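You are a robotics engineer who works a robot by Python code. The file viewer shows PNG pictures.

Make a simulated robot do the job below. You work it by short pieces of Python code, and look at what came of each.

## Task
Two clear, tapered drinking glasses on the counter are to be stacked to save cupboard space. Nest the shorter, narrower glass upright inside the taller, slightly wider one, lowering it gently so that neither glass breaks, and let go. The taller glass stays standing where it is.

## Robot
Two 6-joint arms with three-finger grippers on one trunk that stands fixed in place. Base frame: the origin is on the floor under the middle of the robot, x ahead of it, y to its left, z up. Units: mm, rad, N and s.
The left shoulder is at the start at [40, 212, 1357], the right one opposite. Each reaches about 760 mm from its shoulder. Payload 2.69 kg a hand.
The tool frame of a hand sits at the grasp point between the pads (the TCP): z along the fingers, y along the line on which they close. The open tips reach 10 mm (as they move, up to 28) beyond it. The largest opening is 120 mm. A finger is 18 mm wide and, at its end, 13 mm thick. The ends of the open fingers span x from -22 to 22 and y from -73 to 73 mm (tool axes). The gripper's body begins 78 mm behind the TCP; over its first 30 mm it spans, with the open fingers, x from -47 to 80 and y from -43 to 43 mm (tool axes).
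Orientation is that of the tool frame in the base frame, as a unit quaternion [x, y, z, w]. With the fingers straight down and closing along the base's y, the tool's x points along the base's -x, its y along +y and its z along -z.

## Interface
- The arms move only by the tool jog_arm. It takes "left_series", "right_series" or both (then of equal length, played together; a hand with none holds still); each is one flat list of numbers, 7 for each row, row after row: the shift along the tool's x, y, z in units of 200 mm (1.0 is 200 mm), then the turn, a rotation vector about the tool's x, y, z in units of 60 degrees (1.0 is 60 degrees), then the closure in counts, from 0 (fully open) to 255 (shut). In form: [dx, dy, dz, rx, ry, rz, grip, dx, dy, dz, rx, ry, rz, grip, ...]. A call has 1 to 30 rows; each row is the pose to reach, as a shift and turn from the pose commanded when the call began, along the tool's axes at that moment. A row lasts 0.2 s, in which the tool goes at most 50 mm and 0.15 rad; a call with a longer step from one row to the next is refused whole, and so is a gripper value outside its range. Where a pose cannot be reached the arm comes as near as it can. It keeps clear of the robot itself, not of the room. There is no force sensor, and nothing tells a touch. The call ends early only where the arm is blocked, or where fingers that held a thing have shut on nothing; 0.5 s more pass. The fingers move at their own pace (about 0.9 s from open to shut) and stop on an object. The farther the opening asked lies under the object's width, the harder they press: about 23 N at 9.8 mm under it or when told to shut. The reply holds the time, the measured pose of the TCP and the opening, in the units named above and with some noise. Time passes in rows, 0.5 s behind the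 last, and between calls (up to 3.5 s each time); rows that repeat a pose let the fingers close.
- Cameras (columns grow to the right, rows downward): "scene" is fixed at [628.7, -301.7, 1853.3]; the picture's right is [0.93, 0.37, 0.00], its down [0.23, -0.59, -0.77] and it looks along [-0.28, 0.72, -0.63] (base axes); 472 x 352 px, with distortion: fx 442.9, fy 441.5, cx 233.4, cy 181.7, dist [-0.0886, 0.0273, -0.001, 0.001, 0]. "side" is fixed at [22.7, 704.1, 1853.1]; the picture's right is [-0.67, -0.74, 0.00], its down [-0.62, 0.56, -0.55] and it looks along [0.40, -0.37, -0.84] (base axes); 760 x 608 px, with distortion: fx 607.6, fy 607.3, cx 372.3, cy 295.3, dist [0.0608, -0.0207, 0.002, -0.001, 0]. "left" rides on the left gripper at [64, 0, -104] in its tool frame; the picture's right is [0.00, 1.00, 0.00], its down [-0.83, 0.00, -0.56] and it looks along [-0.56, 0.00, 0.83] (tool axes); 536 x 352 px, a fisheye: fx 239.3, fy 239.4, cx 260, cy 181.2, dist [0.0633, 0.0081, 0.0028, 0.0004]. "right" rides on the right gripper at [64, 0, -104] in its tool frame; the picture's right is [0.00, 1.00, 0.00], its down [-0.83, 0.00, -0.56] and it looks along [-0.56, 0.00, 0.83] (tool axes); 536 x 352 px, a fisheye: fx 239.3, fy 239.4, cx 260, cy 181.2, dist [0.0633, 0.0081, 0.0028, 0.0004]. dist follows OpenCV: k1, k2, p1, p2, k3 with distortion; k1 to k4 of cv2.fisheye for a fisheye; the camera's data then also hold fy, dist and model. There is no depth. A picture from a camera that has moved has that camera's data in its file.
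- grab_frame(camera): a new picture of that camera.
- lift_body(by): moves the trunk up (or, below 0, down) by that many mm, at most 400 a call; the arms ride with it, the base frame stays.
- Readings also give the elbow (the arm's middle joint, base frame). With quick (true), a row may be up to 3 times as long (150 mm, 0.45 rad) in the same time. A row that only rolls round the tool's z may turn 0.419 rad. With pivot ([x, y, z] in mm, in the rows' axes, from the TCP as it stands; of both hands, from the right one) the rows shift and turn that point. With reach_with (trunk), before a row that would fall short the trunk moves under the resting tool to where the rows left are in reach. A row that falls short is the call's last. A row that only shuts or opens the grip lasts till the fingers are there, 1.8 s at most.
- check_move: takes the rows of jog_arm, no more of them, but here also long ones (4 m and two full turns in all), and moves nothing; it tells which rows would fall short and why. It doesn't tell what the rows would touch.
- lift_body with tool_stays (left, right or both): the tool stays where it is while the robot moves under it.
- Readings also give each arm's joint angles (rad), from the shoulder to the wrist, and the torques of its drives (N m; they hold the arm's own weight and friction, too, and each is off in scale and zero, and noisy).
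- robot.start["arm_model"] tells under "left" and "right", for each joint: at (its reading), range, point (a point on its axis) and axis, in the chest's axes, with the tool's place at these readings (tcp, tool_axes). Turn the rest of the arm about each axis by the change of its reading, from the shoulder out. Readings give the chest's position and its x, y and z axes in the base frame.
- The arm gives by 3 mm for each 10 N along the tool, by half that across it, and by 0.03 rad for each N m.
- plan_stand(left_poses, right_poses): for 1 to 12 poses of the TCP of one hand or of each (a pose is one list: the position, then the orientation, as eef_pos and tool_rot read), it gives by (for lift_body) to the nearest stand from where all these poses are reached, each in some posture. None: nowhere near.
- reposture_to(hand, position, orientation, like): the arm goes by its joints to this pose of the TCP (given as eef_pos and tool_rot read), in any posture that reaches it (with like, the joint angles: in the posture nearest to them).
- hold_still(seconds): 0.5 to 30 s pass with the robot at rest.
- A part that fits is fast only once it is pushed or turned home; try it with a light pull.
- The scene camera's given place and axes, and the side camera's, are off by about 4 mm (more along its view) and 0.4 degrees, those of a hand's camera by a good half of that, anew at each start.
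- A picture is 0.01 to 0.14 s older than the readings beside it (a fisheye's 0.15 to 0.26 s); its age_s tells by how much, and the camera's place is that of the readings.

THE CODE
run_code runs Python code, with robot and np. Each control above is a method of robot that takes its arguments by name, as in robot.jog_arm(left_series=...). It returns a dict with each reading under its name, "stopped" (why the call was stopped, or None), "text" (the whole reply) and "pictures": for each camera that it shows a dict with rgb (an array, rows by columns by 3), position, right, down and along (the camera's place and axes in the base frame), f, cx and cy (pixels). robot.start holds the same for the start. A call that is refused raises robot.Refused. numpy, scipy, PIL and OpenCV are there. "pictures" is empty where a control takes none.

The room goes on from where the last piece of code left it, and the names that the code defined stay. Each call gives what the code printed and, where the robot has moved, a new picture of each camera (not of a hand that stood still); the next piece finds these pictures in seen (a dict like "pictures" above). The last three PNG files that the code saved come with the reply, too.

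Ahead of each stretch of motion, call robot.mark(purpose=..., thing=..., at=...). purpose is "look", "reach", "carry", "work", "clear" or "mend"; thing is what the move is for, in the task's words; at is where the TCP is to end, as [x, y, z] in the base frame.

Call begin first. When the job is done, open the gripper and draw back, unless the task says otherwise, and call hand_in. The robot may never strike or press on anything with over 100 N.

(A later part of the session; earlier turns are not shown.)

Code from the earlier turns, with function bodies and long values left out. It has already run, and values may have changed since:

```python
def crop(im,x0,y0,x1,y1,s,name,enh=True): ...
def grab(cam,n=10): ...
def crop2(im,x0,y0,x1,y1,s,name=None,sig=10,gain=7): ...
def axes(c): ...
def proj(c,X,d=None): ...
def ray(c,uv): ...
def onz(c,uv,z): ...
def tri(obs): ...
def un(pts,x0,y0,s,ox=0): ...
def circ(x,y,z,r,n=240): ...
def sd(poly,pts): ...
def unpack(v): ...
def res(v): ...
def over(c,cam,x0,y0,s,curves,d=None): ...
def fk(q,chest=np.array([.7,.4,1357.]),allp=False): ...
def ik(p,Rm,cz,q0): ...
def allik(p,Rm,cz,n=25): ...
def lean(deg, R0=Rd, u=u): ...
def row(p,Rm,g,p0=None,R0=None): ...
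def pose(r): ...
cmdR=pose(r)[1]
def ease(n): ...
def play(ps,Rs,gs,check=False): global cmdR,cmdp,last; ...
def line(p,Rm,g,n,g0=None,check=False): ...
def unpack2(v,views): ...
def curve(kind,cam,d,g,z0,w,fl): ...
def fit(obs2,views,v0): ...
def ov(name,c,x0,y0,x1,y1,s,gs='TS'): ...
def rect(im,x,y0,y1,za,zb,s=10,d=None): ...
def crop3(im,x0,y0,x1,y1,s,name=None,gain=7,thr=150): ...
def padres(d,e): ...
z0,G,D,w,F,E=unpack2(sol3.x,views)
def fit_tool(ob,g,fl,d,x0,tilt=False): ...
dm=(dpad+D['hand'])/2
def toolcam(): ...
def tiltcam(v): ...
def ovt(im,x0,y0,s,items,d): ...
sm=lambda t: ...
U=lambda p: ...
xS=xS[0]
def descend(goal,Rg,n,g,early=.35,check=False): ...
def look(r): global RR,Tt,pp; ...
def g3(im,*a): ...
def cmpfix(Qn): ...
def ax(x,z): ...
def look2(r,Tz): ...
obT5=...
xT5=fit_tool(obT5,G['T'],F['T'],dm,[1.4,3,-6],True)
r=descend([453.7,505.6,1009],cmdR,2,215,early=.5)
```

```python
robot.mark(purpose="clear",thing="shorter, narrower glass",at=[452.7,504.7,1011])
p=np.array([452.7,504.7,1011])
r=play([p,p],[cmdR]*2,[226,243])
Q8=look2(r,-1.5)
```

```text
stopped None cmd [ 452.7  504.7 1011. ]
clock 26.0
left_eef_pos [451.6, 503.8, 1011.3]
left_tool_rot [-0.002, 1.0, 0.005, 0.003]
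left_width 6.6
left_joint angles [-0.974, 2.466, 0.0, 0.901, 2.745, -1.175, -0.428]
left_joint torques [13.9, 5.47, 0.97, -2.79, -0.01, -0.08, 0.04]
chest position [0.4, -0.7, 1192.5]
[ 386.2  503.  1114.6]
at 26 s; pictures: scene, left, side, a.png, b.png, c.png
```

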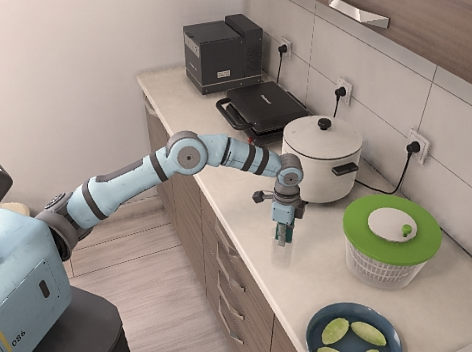

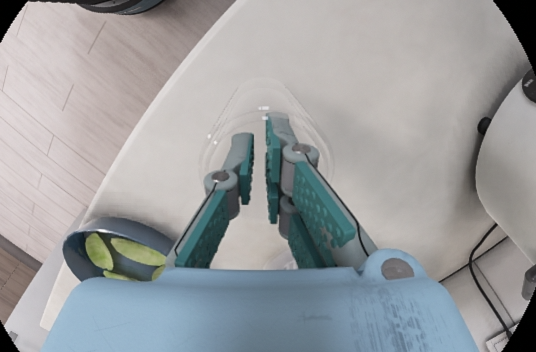

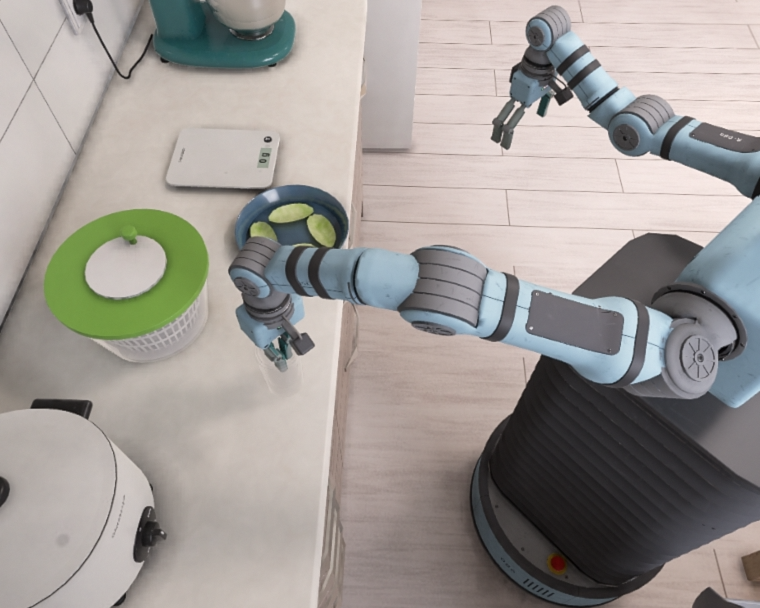

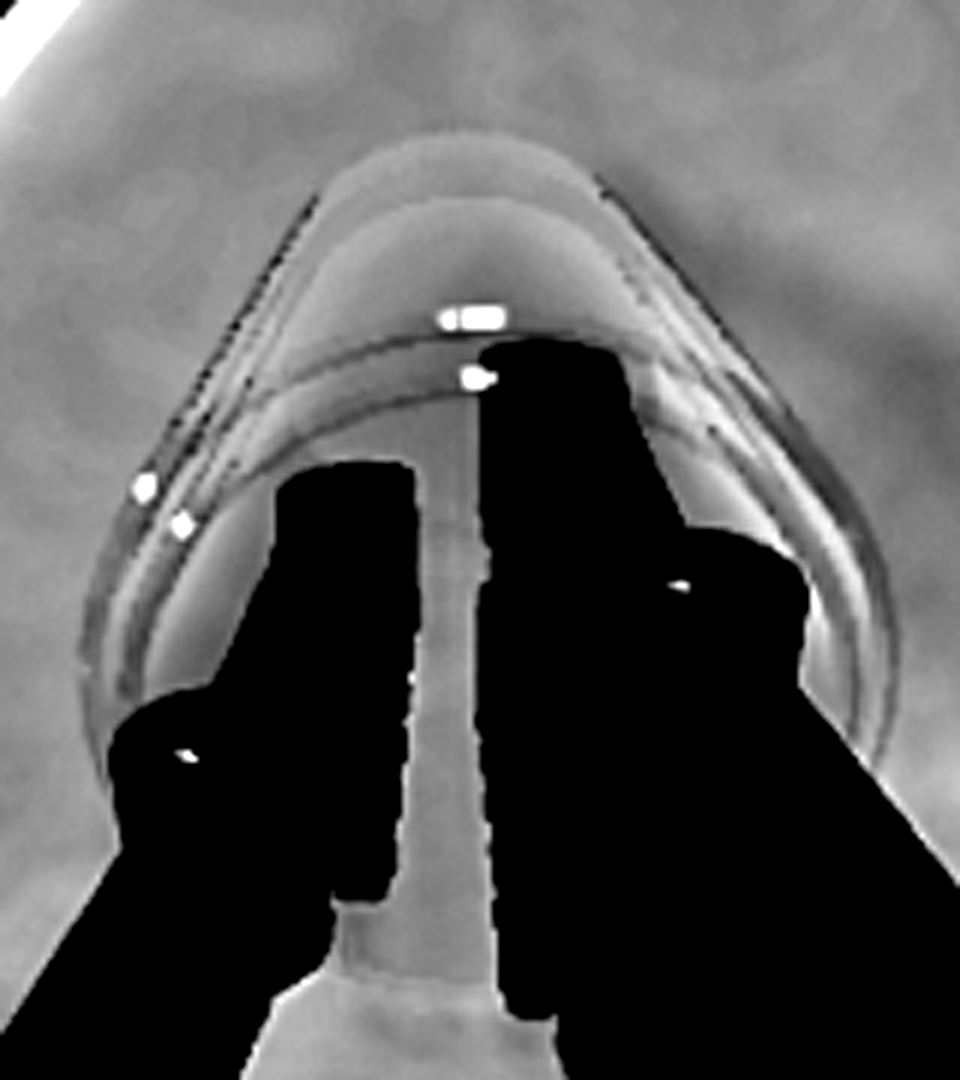

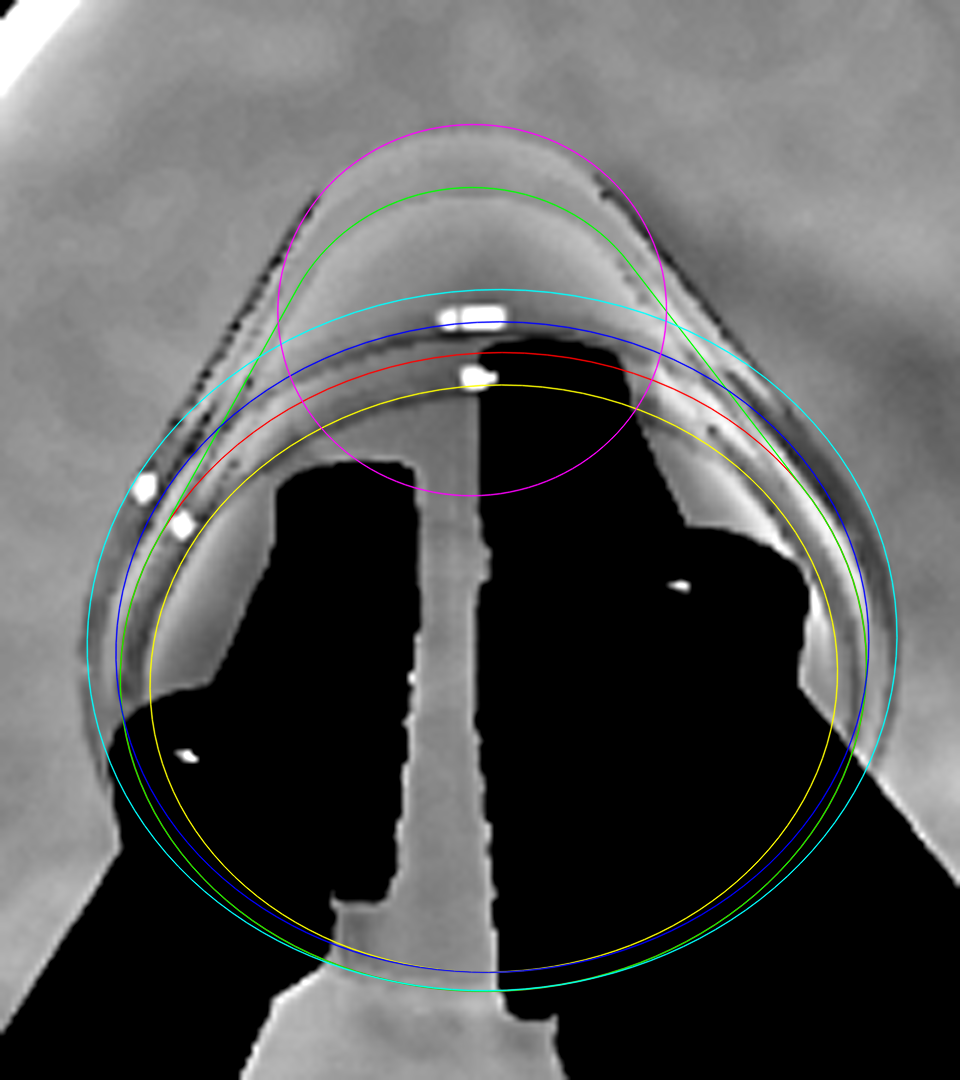

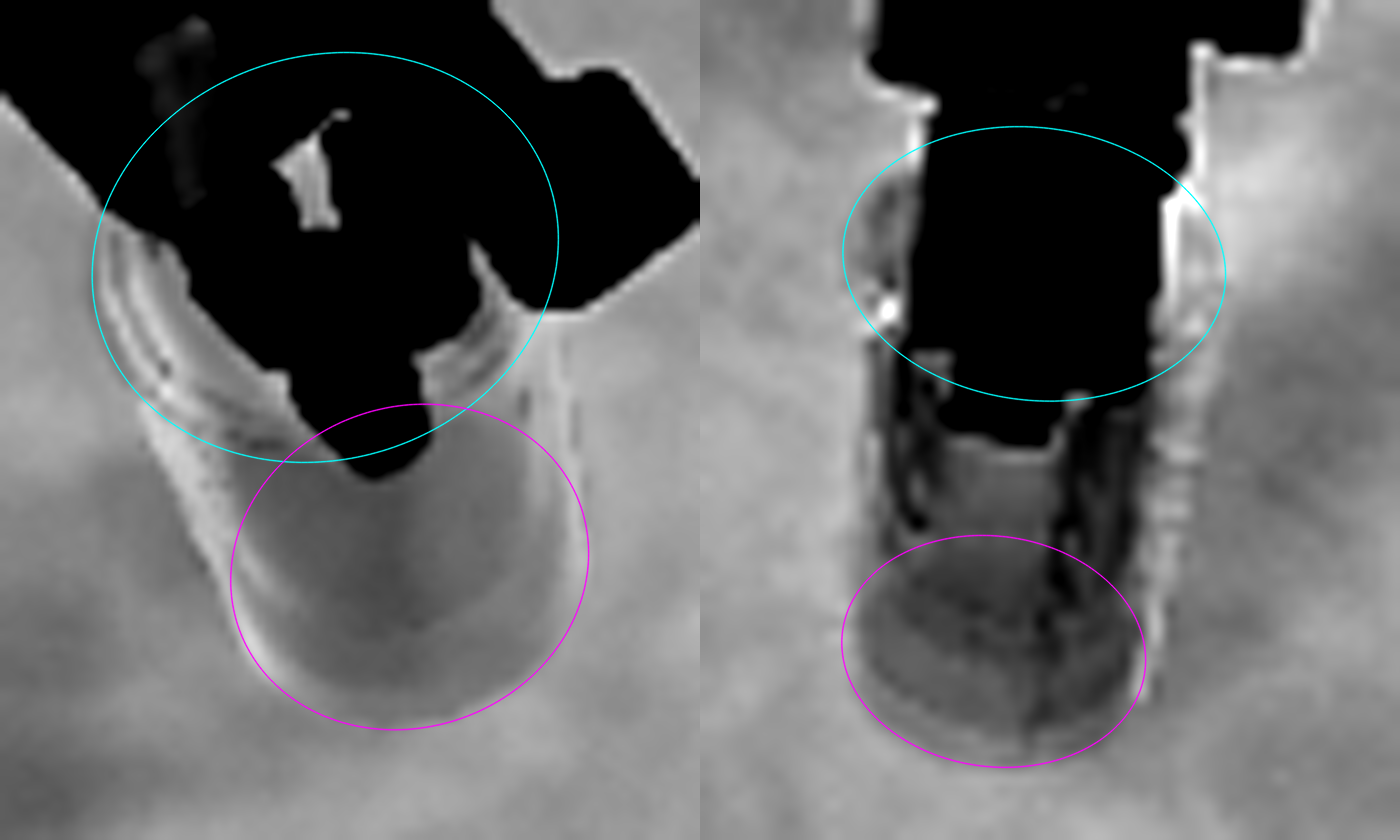

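```python
ps=[np.array(p,float) for p in [[453.2,504.8,1016],[453.4,504.8,1028],[453.4,504.8,1046],[453,504.5,1068],[447,499,1092],[433,487,1112],[414,471,1126],[398,457,1133],[392,452,1135]]]
gs=[243,243,243,243,243,170,90,20,0]
chk=play(ps,[cmdR]*9,gs,check=True);print(chk)
if chk.startswith('every'):
    robot.mark(purpose="clear",thing="shorter, narrower glass",at=[392,452,1135])
    r=play(ps,[cmdR]*9,gs)
    Z=(grab('left',16),grab('scene',12),grab('side',12))
    crop3(Z[0]['rgb'],250,90,360,210,8,'a.png')
    cmpfix(Z)
```

```text
every row is in reach
stopped None cmd [ 392.  452. 1135.]
clock 28.4
left_eef_pos [391.5, 450.8, 1132.8]
left_tool_rot [-0.001, 1.0, 0.006, 0.003]
left_width 120.0
left_joint angles [-0.414, 2.456, 0.0, 1.347, 2.492, -1.326, -0.141]
left_joint torques [10.62, 7.88, 0.89, -2.39, -0.03, -0.11, 0.02]
chest position [0.6, -0.6, 1192.5]
at 28 s; pictures: scene, left, side, a.png, c.png
```

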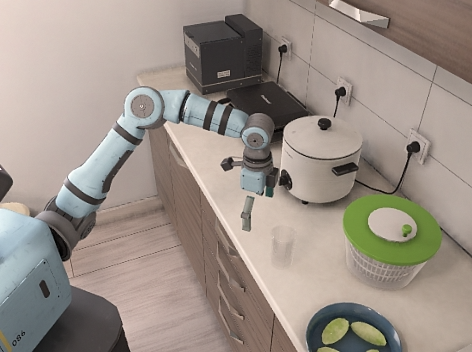

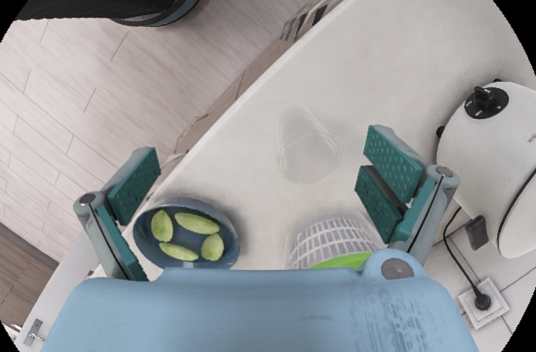

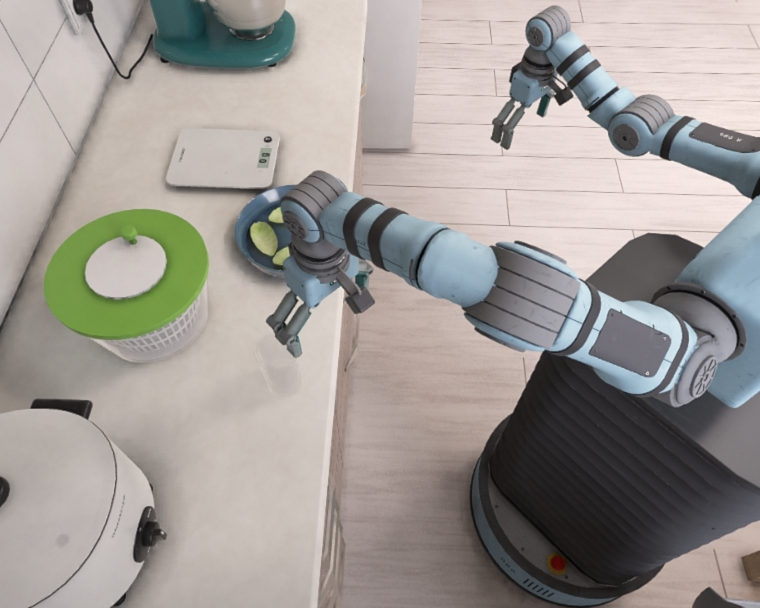

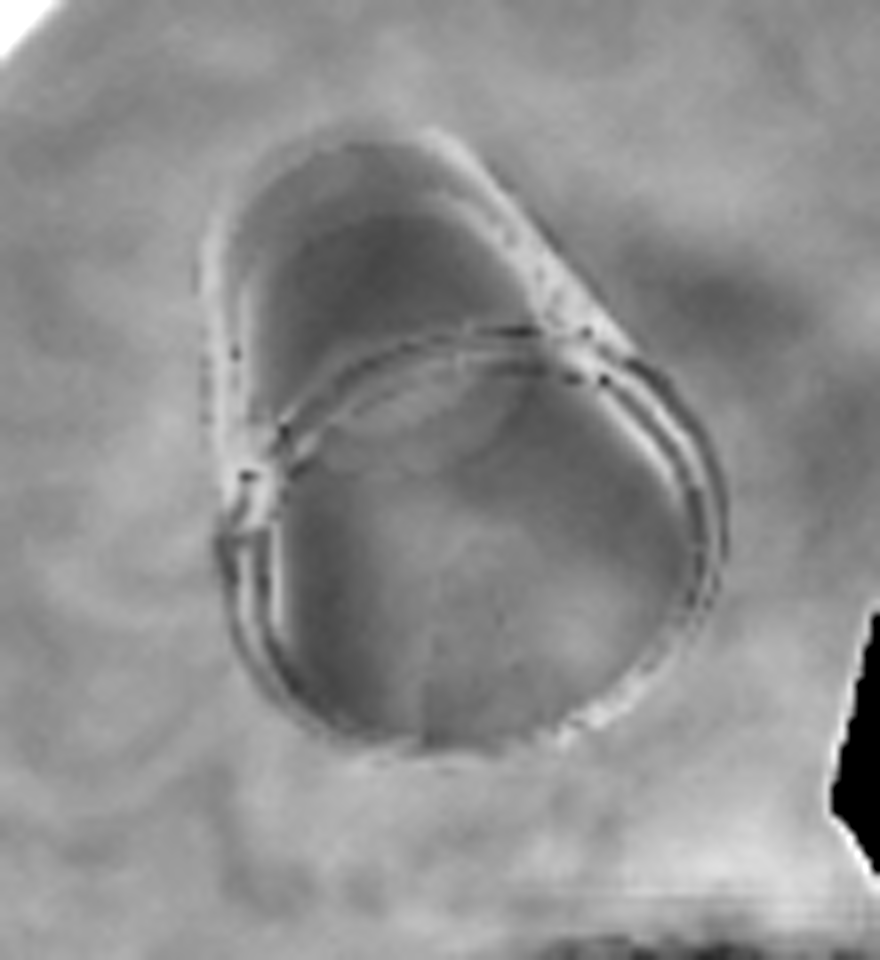

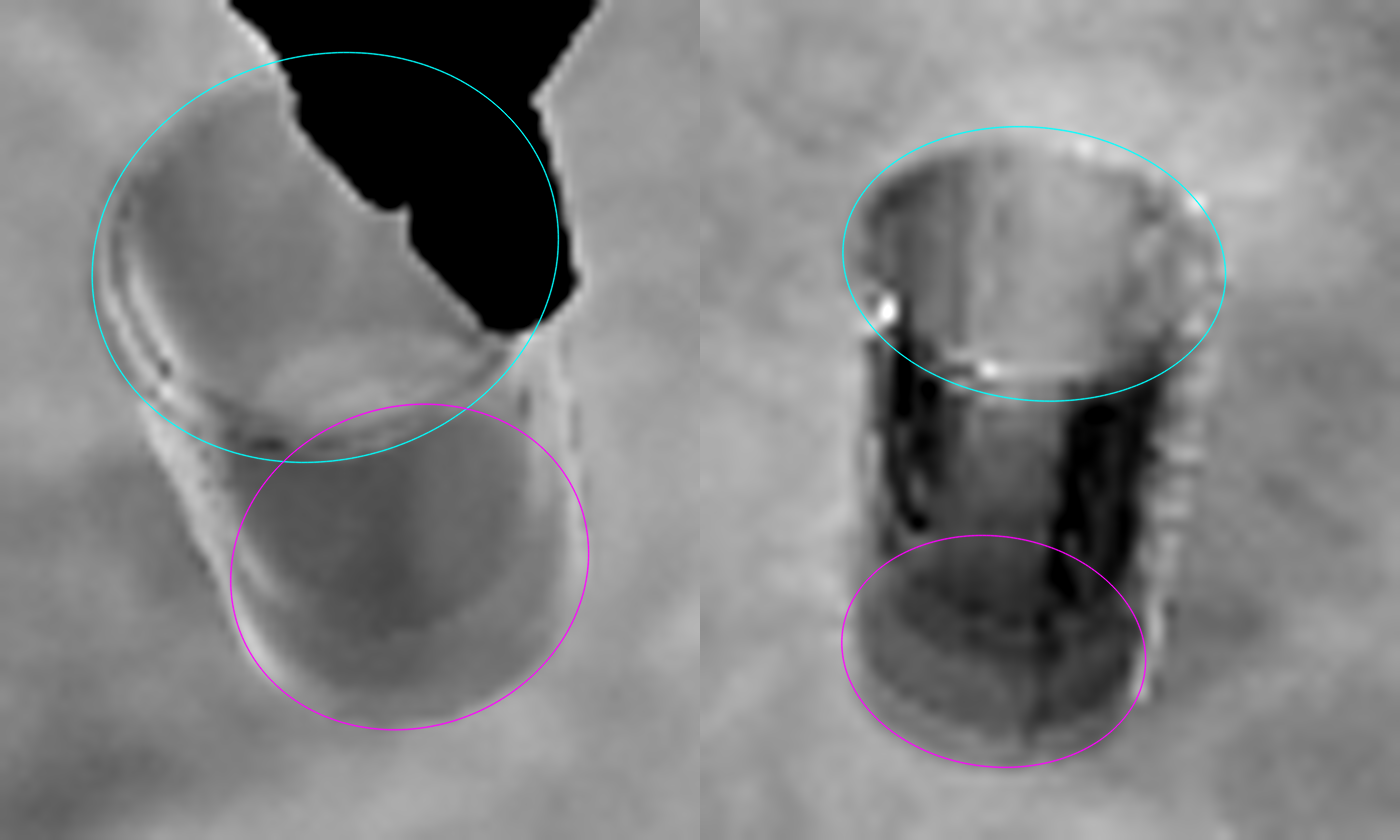

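Request:
hand_in()

```text
Handed in.
```

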